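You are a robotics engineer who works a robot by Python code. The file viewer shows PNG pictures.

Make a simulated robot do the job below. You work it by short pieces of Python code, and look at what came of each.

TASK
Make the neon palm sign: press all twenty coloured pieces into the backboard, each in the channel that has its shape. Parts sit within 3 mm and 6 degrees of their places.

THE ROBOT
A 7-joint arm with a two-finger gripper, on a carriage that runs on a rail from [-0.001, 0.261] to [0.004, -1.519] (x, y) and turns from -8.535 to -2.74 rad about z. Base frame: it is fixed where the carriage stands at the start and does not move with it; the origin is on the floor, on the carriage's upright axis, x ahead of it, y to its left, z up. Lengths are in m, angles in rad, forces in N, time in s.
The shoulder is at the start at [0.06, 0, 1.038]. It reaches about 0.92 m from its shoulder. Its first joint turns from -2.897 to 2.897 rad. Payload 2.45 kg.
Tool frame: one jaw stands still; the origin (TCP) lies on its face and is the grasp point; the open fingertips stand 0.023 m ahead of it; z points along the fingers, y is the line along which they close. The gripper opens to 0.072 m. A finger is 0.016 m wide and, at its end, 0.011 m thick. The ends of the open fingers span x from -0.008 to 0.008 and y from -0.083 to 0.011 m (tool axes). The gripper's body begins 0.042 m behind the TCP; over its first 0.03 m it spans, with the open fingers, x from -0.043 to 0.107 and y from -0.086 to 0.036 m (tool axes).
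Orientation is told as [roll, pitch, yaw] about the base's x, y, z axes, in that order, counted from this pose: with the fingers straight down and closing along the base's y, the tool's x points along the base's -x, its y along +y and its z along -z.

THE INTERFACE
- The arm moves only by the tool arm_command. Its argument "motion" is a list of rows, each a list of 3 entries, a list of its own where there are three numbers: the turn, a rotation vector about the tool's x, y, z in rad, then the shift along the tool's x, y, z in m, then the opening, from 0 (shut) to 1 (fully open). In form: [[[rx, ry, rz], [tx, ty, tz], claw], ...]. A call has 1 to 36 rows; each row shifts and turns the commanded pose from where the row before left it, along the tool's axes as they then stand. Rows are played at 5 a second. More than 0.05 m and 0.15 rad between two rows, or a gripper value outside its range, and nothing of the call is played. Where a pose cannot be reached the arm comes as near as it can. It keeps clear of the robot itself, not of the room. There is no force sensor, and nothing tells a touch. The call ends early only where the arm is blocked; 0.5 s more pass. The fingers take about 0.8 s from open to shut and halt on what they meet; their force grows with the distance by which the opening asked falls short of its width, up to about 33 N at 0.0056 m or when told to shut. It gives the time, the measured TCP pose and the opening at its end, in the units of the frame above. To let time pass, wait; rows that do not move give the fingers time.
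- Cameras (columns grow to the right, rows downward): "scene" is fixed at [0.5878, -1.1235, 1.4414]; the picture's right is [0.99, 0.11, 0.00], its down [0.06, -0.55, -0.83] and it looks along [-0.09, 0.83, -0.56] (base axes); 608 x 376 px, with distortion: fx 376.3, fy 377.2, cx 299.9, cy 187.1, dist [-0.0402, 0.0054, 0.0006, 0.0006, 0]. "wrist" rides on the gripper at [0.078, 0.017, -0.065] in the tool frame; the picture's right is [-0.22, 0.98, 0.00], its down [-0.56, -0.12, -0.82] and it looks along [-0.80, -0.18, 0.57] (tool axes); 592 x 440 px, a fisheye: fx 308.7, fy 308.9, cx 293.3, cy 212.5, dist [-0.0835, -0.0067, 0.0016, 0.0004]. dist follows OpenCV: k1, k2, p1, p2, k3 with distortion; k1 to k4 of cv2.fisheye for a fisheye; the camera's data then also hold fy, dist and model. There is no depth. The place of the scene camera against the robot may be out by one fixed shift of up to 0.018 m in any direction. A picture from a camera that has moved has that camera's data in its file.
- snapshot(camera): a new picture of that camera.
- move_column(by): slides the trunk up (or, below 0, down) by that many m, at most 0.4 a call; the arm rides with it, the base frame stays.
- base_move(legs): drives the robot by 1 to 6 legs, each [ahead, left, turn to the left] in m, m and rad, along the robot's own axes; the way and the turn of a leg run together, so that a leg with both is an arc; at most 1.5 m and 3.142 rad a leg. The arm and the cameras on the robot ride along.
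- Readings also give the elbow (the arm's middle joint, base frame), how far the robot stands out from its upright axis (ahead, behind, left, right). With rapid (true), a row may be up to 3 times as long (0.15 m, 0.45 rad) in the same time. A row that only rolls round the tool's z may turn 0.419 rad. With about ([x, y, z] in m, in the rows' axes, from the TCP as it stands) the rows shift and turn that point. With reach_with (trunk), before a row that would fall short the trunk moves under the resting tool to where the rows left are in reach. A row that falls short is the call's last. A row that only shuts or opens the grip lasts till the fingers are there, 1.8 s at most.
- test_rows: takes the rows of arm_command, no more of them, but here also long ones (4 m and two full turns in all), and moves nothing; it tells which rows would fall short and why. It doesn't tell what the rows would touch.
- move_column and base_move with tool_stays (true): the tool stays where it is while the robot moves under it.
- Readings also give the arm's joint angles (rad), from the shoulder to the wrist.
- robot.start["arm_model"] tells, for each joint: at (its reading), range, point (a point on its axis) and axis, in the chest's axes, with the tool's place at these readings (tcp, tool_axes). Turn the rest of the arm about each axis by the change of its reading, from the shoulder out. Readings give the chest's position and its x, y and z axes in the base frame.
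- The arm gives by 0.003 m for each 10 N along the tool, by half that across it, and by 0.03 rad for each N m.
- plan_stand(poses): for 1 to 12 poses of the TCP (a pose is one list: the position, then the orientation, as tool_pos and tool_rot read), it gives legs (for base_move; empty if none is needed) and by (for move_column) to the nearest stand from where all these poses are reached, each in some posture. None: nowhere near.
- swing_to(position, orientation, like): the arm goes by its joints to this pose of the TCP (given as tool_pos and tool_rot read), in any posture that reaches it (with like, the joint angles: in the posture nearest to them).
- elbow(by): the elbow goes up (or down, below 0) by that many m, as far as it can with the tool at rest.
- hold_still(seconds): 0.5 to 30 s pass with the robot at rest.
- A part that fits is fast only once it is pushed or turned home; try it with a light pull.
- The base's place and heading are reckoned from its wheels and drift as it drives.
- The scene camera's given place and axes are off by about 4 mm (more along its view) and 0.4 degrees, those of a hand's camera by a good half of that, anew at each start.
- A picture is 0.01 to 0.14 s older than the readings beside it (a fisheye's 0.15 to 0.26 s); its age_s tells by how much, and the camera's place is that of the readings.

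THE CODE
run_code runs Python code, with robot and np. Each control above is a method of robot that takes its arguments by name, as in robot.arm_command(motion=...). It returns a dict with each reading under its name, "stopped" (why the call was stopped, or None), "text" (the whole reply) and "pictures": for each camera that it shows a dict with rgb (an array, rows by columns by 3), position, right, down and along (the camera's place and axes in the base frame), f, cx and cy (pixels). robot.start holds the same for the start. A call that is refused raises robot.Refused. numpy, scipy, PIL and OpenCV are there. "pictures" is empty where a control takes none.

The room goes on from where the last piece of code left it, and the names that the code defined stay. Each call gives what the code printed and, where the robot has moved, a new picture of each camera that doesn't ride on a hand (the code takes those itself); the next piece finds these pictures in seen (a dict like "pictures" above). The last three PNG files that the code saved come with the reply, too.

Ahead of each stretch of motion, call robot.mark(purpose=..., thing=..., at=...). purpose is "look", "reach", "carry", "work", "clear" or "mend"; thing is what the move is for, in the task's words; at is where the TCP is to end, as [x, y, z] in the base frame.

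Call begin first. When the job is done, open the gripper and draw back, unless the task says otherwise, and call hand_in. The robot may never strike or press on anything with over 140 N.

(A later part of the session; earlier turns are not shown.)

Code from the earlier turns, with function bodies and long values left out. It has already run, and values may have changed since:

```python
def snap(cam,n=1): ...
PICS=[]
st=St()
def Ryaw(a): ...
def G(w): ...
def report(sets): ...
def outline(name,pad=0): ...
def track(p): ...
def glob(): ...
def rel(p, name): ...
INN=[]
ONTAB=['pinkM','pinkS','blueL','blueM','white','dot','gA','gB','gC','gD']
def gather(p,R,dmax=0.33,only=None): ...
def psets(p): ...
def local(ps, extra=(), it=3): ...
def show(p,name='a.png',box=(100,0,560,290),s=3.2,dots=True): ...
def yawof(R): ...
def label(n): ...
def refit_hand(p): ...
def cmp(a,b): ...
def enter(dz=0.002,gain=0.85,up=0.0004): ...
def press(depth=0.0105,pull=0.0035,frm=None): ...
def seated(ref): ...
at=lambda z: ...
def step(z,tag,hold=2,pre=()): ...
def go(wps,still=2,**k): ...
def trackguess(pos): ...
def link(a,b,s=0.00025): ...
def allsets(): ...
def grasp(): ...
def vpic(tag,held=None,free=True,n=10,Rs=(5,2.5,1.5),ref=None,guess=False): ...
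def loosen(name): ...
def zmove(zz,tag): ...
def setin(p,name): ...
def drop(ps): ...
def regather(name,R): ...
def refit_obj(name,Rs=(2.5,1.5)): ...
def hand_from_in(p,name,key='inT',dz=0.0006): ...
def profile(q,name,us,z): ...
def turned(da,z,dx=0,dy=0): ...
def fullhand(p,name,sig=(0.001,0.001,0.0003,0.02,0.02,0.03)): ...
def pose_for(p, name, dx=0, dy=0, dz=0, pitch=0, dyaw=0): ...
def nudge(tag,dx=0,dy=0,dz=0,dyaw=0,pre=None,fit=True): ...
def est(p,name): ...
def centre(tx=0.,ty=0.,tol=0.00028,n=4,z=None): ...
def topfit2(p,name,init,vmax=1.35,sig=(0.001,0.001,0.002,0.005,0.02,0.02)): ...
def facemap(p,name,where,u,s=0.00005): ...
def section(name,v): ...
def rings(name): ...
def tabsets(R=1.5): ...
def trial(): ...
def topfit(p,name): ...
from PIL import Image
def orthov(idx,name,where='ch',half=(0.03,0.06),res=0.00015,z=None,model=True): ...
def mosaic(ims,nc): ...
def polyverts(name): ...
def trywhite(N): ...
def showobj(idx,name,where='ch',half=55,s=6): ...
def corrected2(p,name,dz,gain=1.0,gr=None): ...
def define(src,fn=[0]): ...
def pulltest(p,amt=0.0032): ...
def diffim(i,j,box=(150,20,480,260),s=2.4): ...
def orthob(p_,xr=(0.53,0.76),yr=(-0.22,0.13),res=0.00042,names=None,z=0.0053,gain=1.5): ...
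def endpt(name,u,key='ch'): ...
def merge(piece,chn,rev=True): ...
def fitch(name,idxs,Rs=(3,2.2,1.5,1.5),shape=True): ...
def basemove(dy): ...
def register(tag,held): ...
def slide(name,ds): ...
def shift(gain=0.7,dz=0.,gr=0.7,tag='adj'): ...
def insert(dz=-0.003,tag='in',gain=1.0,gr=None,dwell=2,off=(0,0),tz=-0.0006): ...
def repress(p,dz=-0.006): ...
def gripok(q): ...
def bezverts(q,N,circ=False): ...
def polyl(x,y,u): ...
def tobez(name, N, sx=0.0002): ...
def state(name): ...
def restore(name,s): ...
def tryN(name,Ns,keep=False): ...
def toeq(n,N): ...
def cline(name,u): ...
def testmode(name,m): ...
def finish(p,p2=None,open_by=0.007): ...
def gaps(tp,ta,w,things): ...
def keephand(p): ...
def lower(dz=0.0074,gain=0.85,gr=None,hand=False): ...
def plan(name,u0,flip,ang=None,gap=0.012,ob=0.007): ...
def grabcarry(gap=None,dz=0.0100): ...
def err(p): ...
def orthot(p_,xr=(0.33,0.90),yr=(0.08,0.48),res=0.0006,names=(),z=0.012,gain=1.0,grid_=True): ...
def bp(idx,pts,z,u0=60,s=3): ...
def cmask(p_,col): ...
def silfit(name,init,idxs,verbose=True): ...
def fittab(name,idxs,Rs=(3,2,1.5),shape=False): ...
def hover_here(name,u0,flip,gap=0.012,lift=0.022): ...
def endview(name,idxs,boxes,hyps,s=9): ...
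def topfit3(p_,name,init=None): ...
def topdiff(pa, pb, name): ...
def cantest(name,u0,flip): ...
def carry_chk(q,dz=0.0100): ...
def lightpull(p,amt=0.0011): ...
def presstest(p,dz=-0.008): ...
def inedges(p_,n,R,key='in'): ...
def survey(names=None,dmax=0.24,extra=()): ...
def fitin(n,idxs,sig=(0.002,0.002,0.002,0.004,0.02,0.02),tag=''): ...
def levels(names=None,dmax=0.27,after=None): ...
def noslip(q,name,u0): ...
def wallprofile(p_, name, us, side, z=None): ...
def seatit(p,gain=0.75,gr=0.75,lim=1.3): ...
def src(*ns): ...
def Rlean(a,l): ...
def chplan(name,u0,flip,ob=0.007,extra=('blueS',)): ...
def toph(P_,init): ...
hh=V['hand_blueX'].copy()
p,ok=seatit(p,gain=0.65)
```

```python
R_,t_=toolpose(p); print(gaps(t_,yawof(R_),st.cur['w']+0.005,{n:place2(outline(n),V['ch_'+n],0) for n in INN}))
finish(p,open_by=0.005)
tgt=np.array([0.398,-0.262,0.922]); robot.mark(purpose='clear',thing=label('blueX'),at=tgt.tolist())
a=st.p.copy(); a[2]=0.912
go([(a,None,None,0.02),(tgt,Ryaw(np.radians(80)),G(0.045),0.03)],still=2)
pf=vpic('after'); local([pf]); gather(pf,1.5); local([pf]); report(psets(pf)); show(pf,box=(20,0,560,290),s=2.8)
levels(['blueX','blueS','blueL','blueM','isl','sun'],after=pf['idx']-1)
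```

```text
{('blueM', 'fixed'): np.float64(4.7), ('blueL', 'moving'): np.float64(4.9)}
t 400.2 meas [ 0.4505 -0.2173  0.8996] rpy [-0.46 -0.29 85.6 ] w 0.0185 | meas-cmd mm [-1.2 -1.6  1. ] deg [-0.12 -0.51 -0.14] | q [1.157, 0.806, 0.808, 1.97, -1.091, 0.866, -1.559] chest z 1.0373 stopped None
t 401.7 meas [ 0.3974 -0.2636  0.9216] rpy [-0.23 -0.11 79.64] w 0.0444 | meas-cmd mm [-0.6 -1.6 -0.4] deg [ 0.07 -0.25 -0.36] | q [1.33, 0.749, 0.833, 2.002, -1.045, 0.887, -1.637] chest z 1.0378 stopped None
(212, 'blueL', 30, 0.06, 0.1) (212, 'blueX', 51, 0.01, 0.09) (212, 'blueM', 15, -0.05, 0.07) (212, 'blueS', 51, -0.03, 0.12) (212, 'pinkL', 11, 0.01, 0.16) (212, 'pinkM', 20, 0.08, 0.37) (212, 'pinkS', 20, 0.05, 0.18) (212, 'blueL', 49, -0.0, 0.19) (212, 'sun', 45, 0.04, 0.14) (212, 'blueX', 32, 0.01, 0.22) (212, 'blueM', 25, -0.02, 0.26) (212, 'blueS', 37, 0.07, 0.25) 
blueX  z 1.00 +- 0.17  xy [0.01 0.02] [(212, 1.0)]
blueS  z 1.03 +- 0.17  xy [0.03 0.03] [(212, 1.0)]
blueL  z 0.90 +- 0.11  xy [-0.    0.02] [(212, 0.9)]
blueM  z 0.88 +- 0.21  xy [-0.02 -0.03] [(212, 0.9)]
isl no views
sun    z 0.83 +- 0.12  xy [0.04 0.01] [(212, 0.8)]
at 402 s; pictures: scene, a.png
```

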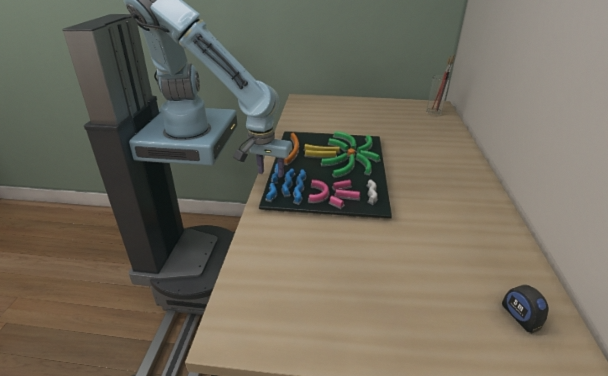

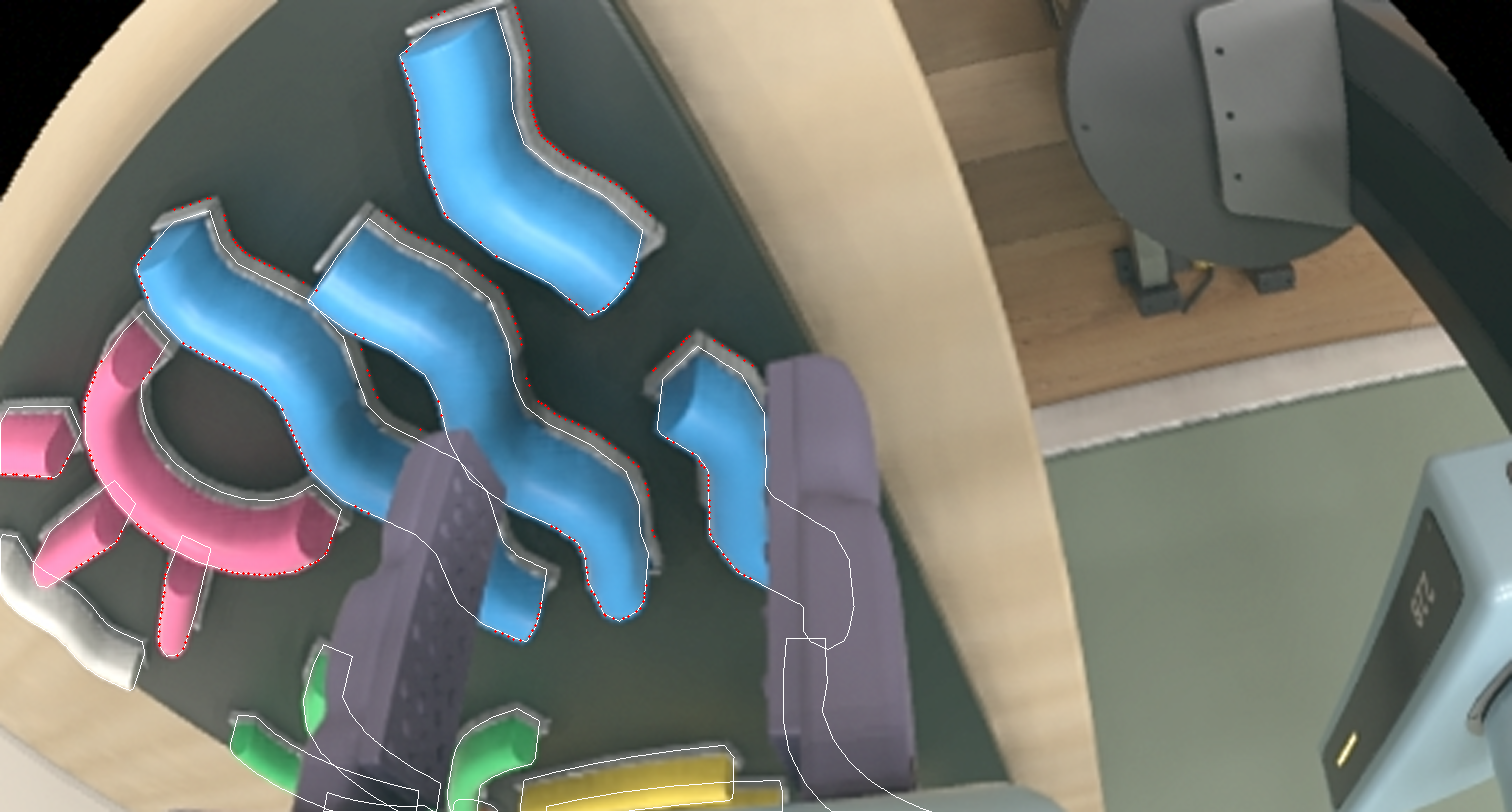

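```python
tgt=np.array([0.40,-0.14,0.99]); robot.mark(purpose='clear',thing='finished neon palm sign',at=tgt.tolist())
go([(tgt,Ryaw(np.radians(25)),1.0,0.03)],still=2)
pg=vpic('final',n=16); gather(pg,2.2,dmax=0.5); solve(psets(pg),['v%d'%pg['idx']],3); gather(pg,1.5,dmax=0.5); solve(psets(pg),['v%d'%pg['idx']],3); report(psets(pg))
show(pg,box=(0,0,592,320),s=2.6)
print(len(INN),ONTAB); levels(dmax=0.3)
s=snap('scene',8); Image.fromarray(s['rgb'][110:230,240:420].astype(np.uint8)).resize((1260,840),Image.LANCZOS).save('b.png')
```

```text
t 404.0 meas [ 0.3979 -0.1424  0.9888] rpy [-0.34 -0.34 24.81] w 0.0704 | meas-cmd mm [-2.1 -2.4 -1.2] deg [-0.17 -0.46 -0.19] | q [1.157, 0.433, 0.819, 2.194, -0.712, 0.81, -0.648] chest z 1.0373 stopped None
(213, 'blueM', 6, -0.04, 0.08) (213, 'pinkM', 14, 0.06, 0.15) (213, 'blueL', 64, -0.04, 0.15) (213, 'sun', 22, -0.08, 0.34) (213, 'blueX', 34, 0.12, 0.21) (213, 'blueM', 46, -0.01, 0.25) (213, 'blueS', 33, 0.12, 0.25) (213, 'white', 25, -0.02, 0.23) (213, 'F1', 14, -0.05, 0.43) (213, 'F2', 21, -0.11, 0.15) (213, 'F3', 25, 0.06, 0.62) (213, 'F5', 20, -0.04, 0.18) (213, 'F6', 24, -0.08, 0.27) (213, 'F7', 8, 0.06, 0.1) (213, 'T2', 12, -0.14, 0.17) (213, 'T1', 27, 0.05, 0.11) (213, 'isl', 62, 0.03, 0.17) 
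20 []
pinkL  z 0.91 +- 0.02  xy [0.   0.02] [(197, 0.8), (198, 1.0), (201, 0.9), (202, 0.9), (204, 1.0), (205, 1.0), (208, 0.9), (209, 1.0), (212, 0.9)]
pinkS  z 0.95 +- 0.02  xy [-0.01 -0.04] [(163, 1.0), (164, 1.0), (197, 1.0), (198, 0.9), (201, 1.0), (202, 0.9), (204, 0.9), (205, 0.9), (212, 0.9)]
blueM  z 0.89 +- 0.03  xy [-0.04 -0.01] [(202, 0.8), (204, 0.9), (205, 0.9), (208, 0.9), (209, 0.9), (210, 0.9), (211, 1.0), (212, 0.9), (213, 0.9)]
white  z 0.90 +- 0.02  xy [-0.08  0.01] [(197, 0.8), (198, 0.7), (201, 0.8), (202, 0.8), (204, 0.7), (205, 0.7), (208, 0.6), (209, 0.6), (210, 0.5)]
pinkM  z 0.84 +- 0.03  xy [-0.16 -0.12] [(201, 0.9), (202, 0.9), (204, 0.9), (205, 0.9), (208, 0.7), (209, 0.9), (210, 0.9), (211, 0.9), (212, 0.6)]
dot    z 1.43 +- 0.05  xy [-0.01 -0.05] [(125, 1.5), (126, 1.5), (129, 1.5), (146, 1.4), (147, 1.4), (148, 1.4)]
F5     z 1.04 +- 0.04  xy [-0.05 -0.13] [(147, 1.0), (148, 1.0), (167, 1.0), (168, 0.9), (171, 0.9), (174, 1.1), (175, 1.1), (181, 1.1), (182, 0.9)]
F6     z 0.89 +- 0.04  xy [ 0.09 -0.21] [(156, 0.8), (167, 1.0), (168, 1.0), (171, 1.0), (174, 0.9), (175, 0.9), (181, 0.9), (182, 0.8), (186, 0.8)]
F3     z 1.04 +- 0.05  xy [-0.04 -0.04] [(132, 1.0), (133, 1.0), (136, 1.1), (146, 1.1), (147, 1.1), (148, 1.2), (152, 1.1), (153, 1.1), (156, 1.1)]
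F1     z 0.94 +- 0.03  xy [-0.13  0.03] [(167, 1.0), (168, 1.0), (171, 1.0), (174, 0.9), (175, 0.8), (181, 0.8), (182, 0.8), (186, 0.6), (189, 0.7)]
F7     z 0.93 +- 0.06  xy [-0.02 -0.09] [(153, 0.9), (156, 0.6), (167, 1.0), (168, 1.0), (171, 1.0), (174, 0.9), (175, 0.9), (181, 0.9), (182, 0.9)]
F4     z 0.93 +- 0.08  xy [ 0.01 -0.02] [(186, 1.0), (187, 0.9), (188, 1.0), (189, 0.9)]
F2     z 0.88 +- 0.06  xy [-0.1   0.01] [(167, 0.8), (168, 0.8), (171, 0.7), (174, 1.0), (175, 1.0), (181, 1.0), (182, 0.9), (208, 0.7), (209, 0.8)]
sun    z 0.84 +- 0.03  xy [0.11 0.13] [(201, 0.9), (202, 0.9), (204, 0.9), (205, 0.9), (208, 0.9), (209, 0.9), (210, 0.9), (211, 0.9), (212, 0.8)]
T1     z 0.84 +- 0.05  xy [ 0.03 -0.03] [(174, 0.8), (175, 0.8), (181, 0.7), (182, 0.9), (186, 0.9), (187, 0.9), (188, 0.9), (189, 0.9)]
T2     z 0.74 +- 0.09  xy [-0.01 -0.04] [(186, 0.8), (187, 0.7), (188, 0.7), (189, 0.7)]
isl    z 0.64 +- 0.11  xy [-0.02 -0.04] [(208, 0.7), (209, 0.8), (210, 0.7), (211, 0.7), (213, 0.5)]
blueS  z 1.02 +- 0.05  xy [0.07 0.02] [(198, 1.0), (201, 1.0), (202, 1.0), (204, 1.0), (205, 1.0), (210, 0.8), (211, 0.9), (212, 1.1), (213, 0.9)]
blueL  z 0.80 +- 0.07  xy [-0.04  0.11] [(208, 0.8), (209, 0.8), (210, 0.8), (211, 0.8), (212, 0.8), (213, 0.8)]
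blueX  z 0.93 +- 0.15  xy [-0.02  0.02] [(212, 1.0), (213, 0.8)]
at 404 s; pictures: scene, a.png, b.png
```

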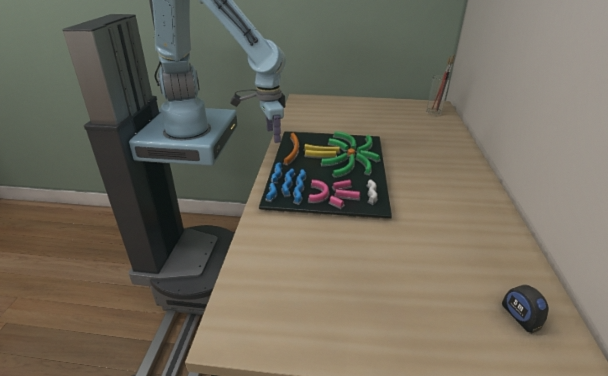

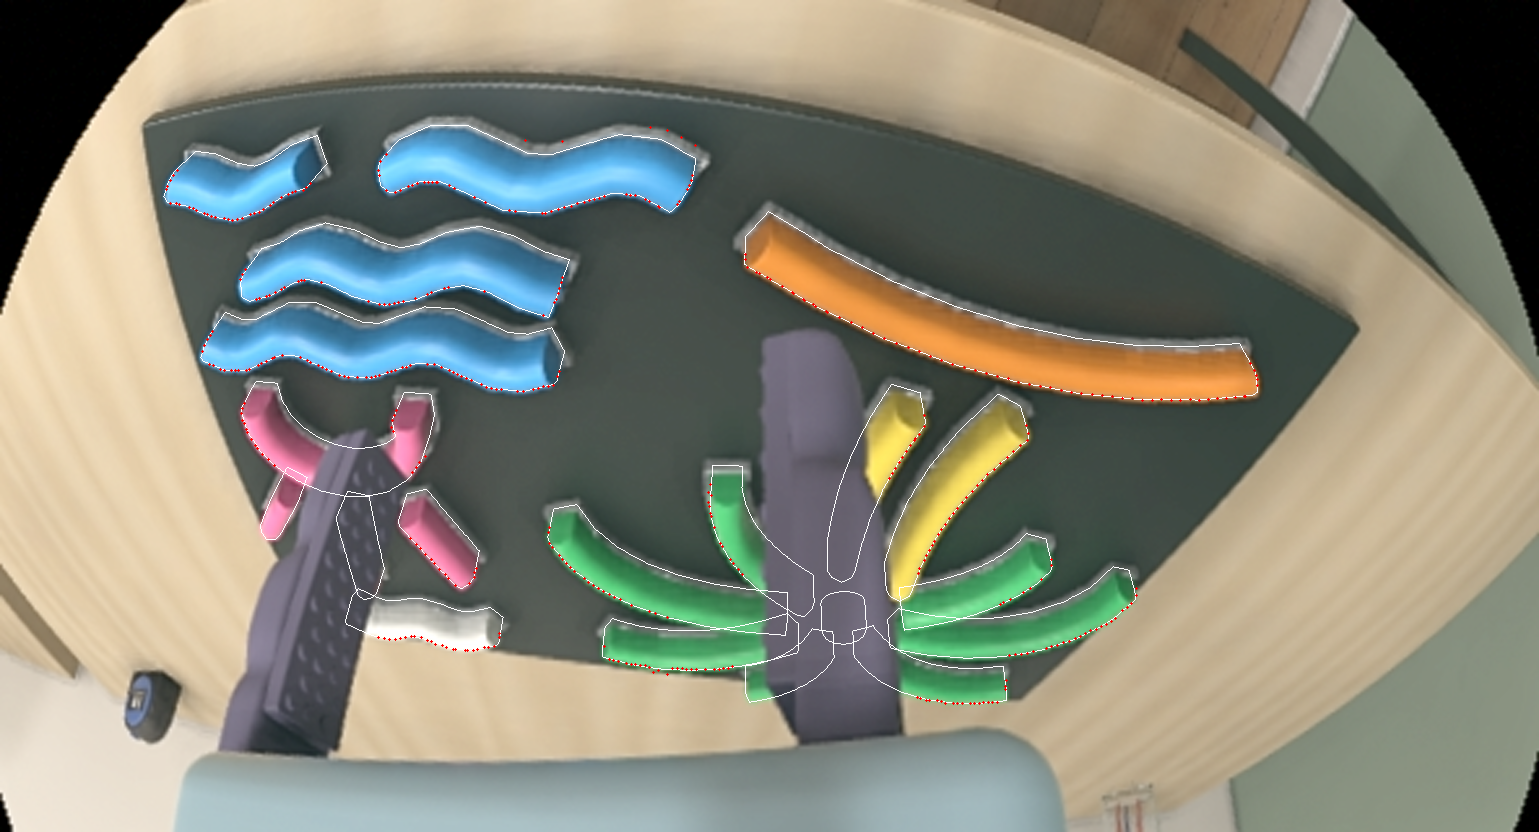

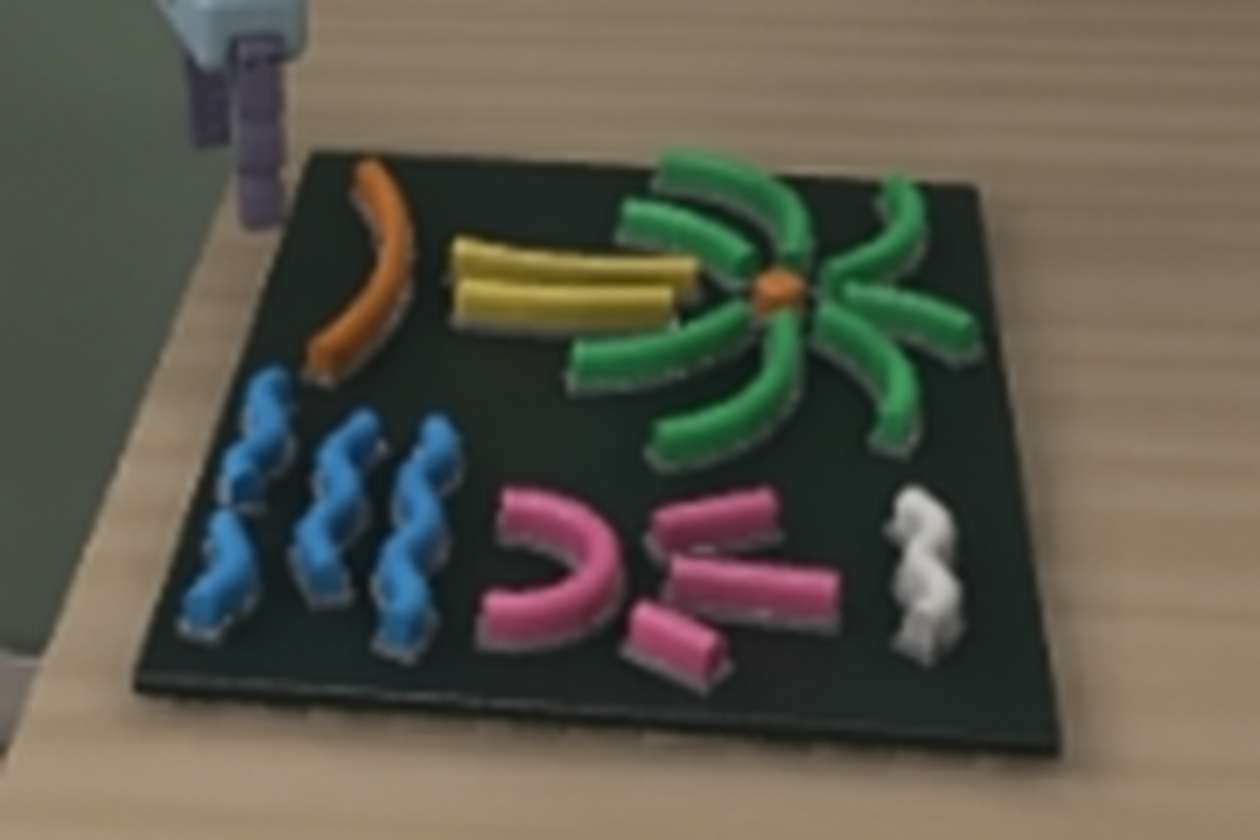

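```python
last={n:max(q['idx'] for q in PICS if q.get('held')==n) for n in INN}
out=survey(dmax=0.3,extra=(213,))
print('max xy',max(np.hypot(*k[:2]) for k in out.values()),'max z',max(k[2] for k in out.values()),'max deg',max(np.degrees(np.linalg.norm(k[3:])/1e3) for k in out.values()))
for n in ('isl','dot','T2'):
    for P_ in PICS:
        if P_.get('held')==n and not P_['tag'].startswith(('gripped','hover')): print(P_['idx'],P_['tag'],rel(P_,n)[0].round(2),'track',(track(P_)[0]*1e3).round(1),'meas-cmd z',round((P_['mp']-P_['cp'])[2]*1e3,1),len(psets(P_)))
s0=robot.start['pictures']['scene']['rgb']; Image.fromarray(np.vstack([s0,s['rgb']]).astype(np.uint8)).resize((1000,1237),Image.LANCZOS).save('a.png')
```

```text
pinkL  xyz [0.   0.06 0.92]  roll/pitch/yaw mrad [2.7 0.4 2.5]  ends z 0.91 0.93  ends y 0.14 -0.02 | views 44 n 1628 rms 0.26
pinkS  xyz [ 0.01 -0.04  0.95]  roll/pitch/yaw mrad [-0.  -3.  -2.4]  ends z 1.00 0.89  ends y -0.08 0.01 | views 29 n 898 rms 0.24
blueM  xyz [-0.08  0.04  0.88]  roll/pitch/yaw mrad [ 4.7 -1.1 -3.3]  ends z 0.93 0.83  ends y -0.11 0.19 | views 25 n 1026 rms 0.29
white  xyz [-0.09  0.01  0.89]  roll/pitch/yaw mrad [-0.8 -1.7 -0.3]  ends z 0.97 0.81  ends y 0.00 0.03 | views 32 n 1074 rms 0.29
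pinkM  xyz [-0.18 -0.16  0.83]  roll/pitch/yaw mrad [-1.8  0.3 -3.1]  ends z 0.82 0.84  ends y -0.23 -0.08 | views 41 n 884 rms 0.30
dot    xyz [-0.17 -0.06  1.41]  roll/pitch/yaw mrad [ 0.4 13.5  0. ]  ends z 1.26 1.55  ends y -0.06 -0.06 | views 12 n 277 rms 0.20
F5     xyz [-0.06 -0.14  1.05]  roll/pitch/yaw mrad [-0.9  1.4  0.2]  ends z 0.96 1.13  ends y -0.13 -0.16 | views 20 n 722 rms 0.26
F6     xyz [ 0.09 -0.28  0.84]  roll/pitch/yaw mrad [ 0.2 -0.8 -1.5]  ends z 0.90 0.78  ends y -0.39 -0.18 | views 20 n 635 rms 0.26
F3     xyz [-0.12 -0.03  1.05]  roll/pitch/yaw mrad [-0.   2.2  2.6]  ends z 0.94 1.16  ends y 0.10 -0.17 | views 10 n 360 rms 0.32
F1     xyz [-0.03  0.06  0.94]  roll/pitch/yaw mrad [ 1.2  1.5 -9.2]  ends z 0.87 1.01  ends y -0.35 0.48 | views 24 n 566 rms 0.26
F7     xyz [-0.1  -0.18  0.86]  roll/pitch/yaw mrad [ 0.2  0.5 -3. ]  ends z 0.84 0.88  ends y -0.30 -0.07 | views 14 n 241 rms 0.16
F4     xyz [0.47 0.06 0.93]  roll/pitch/yaw mrad [-0.2 12.6 -0. ]  ends z 0.52 1.33  ends y 0.06 0.06 | views 7 n 107 rms 0.15
F2     xyz [-0.24  0.11  0.8 ]  roll/pitch/yaw mrad [-0.6 -3.9 -2.4]  ends z 1.05 0.55  ends y -0.04 0.27 | views 14 n 234 rms 0.28
sun    xyz [0.07 0.17 0.81]  roll/pitch/yaw mrad [-0.9  1.3  1.8]  ends z 0.73 0.89  ends y 0.28 0.06 | views 21 n 929 rms 0.30
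T1     xyz [ 0.   -0.03  0.87]  roll/pitch/yaw mrad [-0.6 -1.9  4.3]  ends z 0.98 0.76  ends y 0.21 -0.27 | views 8 n 283 rms 0.23
T2     xyz [0.33 0.19 1.08]  roll/pitch/yaw mrad [-0.7 -2.7  6.5]  ends z 1.21 0.95  ends y 0.50 -0.12 | views 4 n 172 rms 0.17
isl    xyz [-0.23 -0.02  0.49]  roll/pitch/yaw mrad [-0.9 -2.8  0.6]  ends z 0.76 0.23  ends y 0.04 -0.07 | views 5 n 112 rms 0.16
blueS  xyz [0.1  0.04 1.03]  roll/pitch/yaw mrad [ 0.7 -2.8 -0.1]  ends z 1.11 0.94  ends y 0.03 0.04 | views 11 n 383 rms 0.27
blueL  xyz [-0.1   0.27  0.64]  roll/pitch/yaw mrad [ 1.7 -2.8 -2.1]  ends z 0.85 0.43  ends y 0.12 0.43 | views 6 n 390 rms 0.13
blueX  xyz [-0.3   0.1   0.74]  roll/pitch/yaw mrad [-0.2  0.8 -4.3]  ends z 0.69 0.79  ends y -0.16 0.36 | views 2 n 65 rms 0.21
max xy 0.47563326460721184 max z 1.4083742411788862 max deg 0.7756202754317147
186 over_isl [ 0.96  0.83 10.22] track [-0.3 -3.6 -0.7] meas-cmd z -1.0 12
187 low_isl [0.09 0.69 7.92] track [ 0.2 -3.3 -0.4] meas-cmd z 0.3 11
188 in_isl [-0.3   0.05  0.91] track [ 0.  -3.   3.8] meas-cmd z 3.7 10
189 pull_isl [-0.29  0.    0.95] track [-0.  -3.  -1.7] meas-cmd z -1.9 10
104 way_dot [ 49.15 -48.78  44.37] track [-0.2 -3.8 -0.2] meas-cmd z -0.4 17
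105 over_dot [0.01 3.48 6.61] track [-0.2 -0.3 -2.8] meas-cmd z -3.0 17
106 adj_dot [0.61 2.86 7.5 ] track [ 0.4  1.3 -2. ] meas-cmd z -0.1 0
107 adj_dot [-1.15 -0.78  7.14] track [-0.9 -1.1 -2.3] meas-cmd z -2.3 10
108 in_dot [0.43 0.01 0.6 ] track [-0.3 -0.9  2.8] meas-cmd z 2.8 10
109 pull_dot [0.63 1.95 0.82] track [ 0.   1.  -2.2] meas-cmd z -2.3 0
110 press_dot [0.51 0.39 0.78] track [-0.1 -0.5  5.3] meas-cmd z 5.3 10
174 over_T2 [ 1.26 -0.27  9.27] track [-2. -3. -1.] meas-cmd z -0.6 19
175 low_T2 [-1.01 -0.53  8.18] track [-0.7 -2.6 -0.4] meas-cmd z -0.4 16
176 in_T2 [-0.13 -1.3   0.3 ] track [-0.8 -1.5  3. ] meas-cmd z 3.6 0
177 pull_T2 [ 0.13 -1.62  2.98] track [-1.  -1.1  0.3] meas-cmd z 0.4 0
178 press_T2 [ 0.14 -1.55  0.08] track [-1.2 -1.2  2.8] meas-cmd z 3.2 0
179 pull_T2 [ 0.36 -1.5   0.82] track [-1.2 -1.3 -0.8] meas-cmd z -0.8 0
180 press_T2 [ 0.23 -1.67  0.04] track [-1.3 -1.   3.3] meas-cmd z 4.6 0
181 low_T2 [-0.13 -1.26  7.94] track [-0.7 -1.5 -0.8] meas-cmd z 1.1 17
182 in_T2 [-0.22  0.04  0.48] track [-0.5 -2.   3.2] meas-cmd z 4.9 16
183 press_T2 [-0.12 -1.21  0.31] track [-0.7 -0.7  7.4] meas-cmd z 9.2 0
at 404 s; pictures: a.png
```

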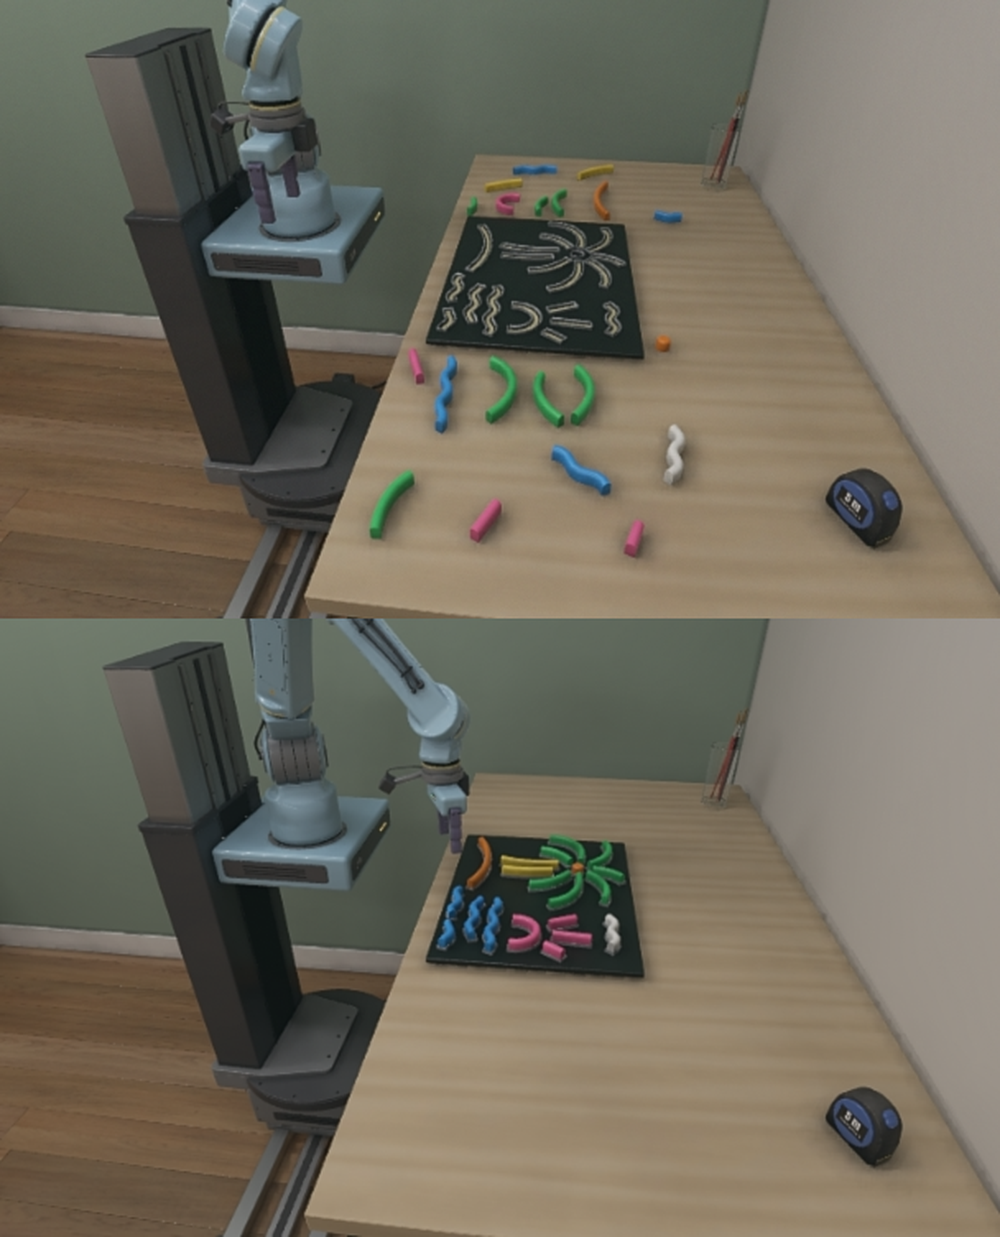

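Request:
hand_in()

```text
Handed in.
```

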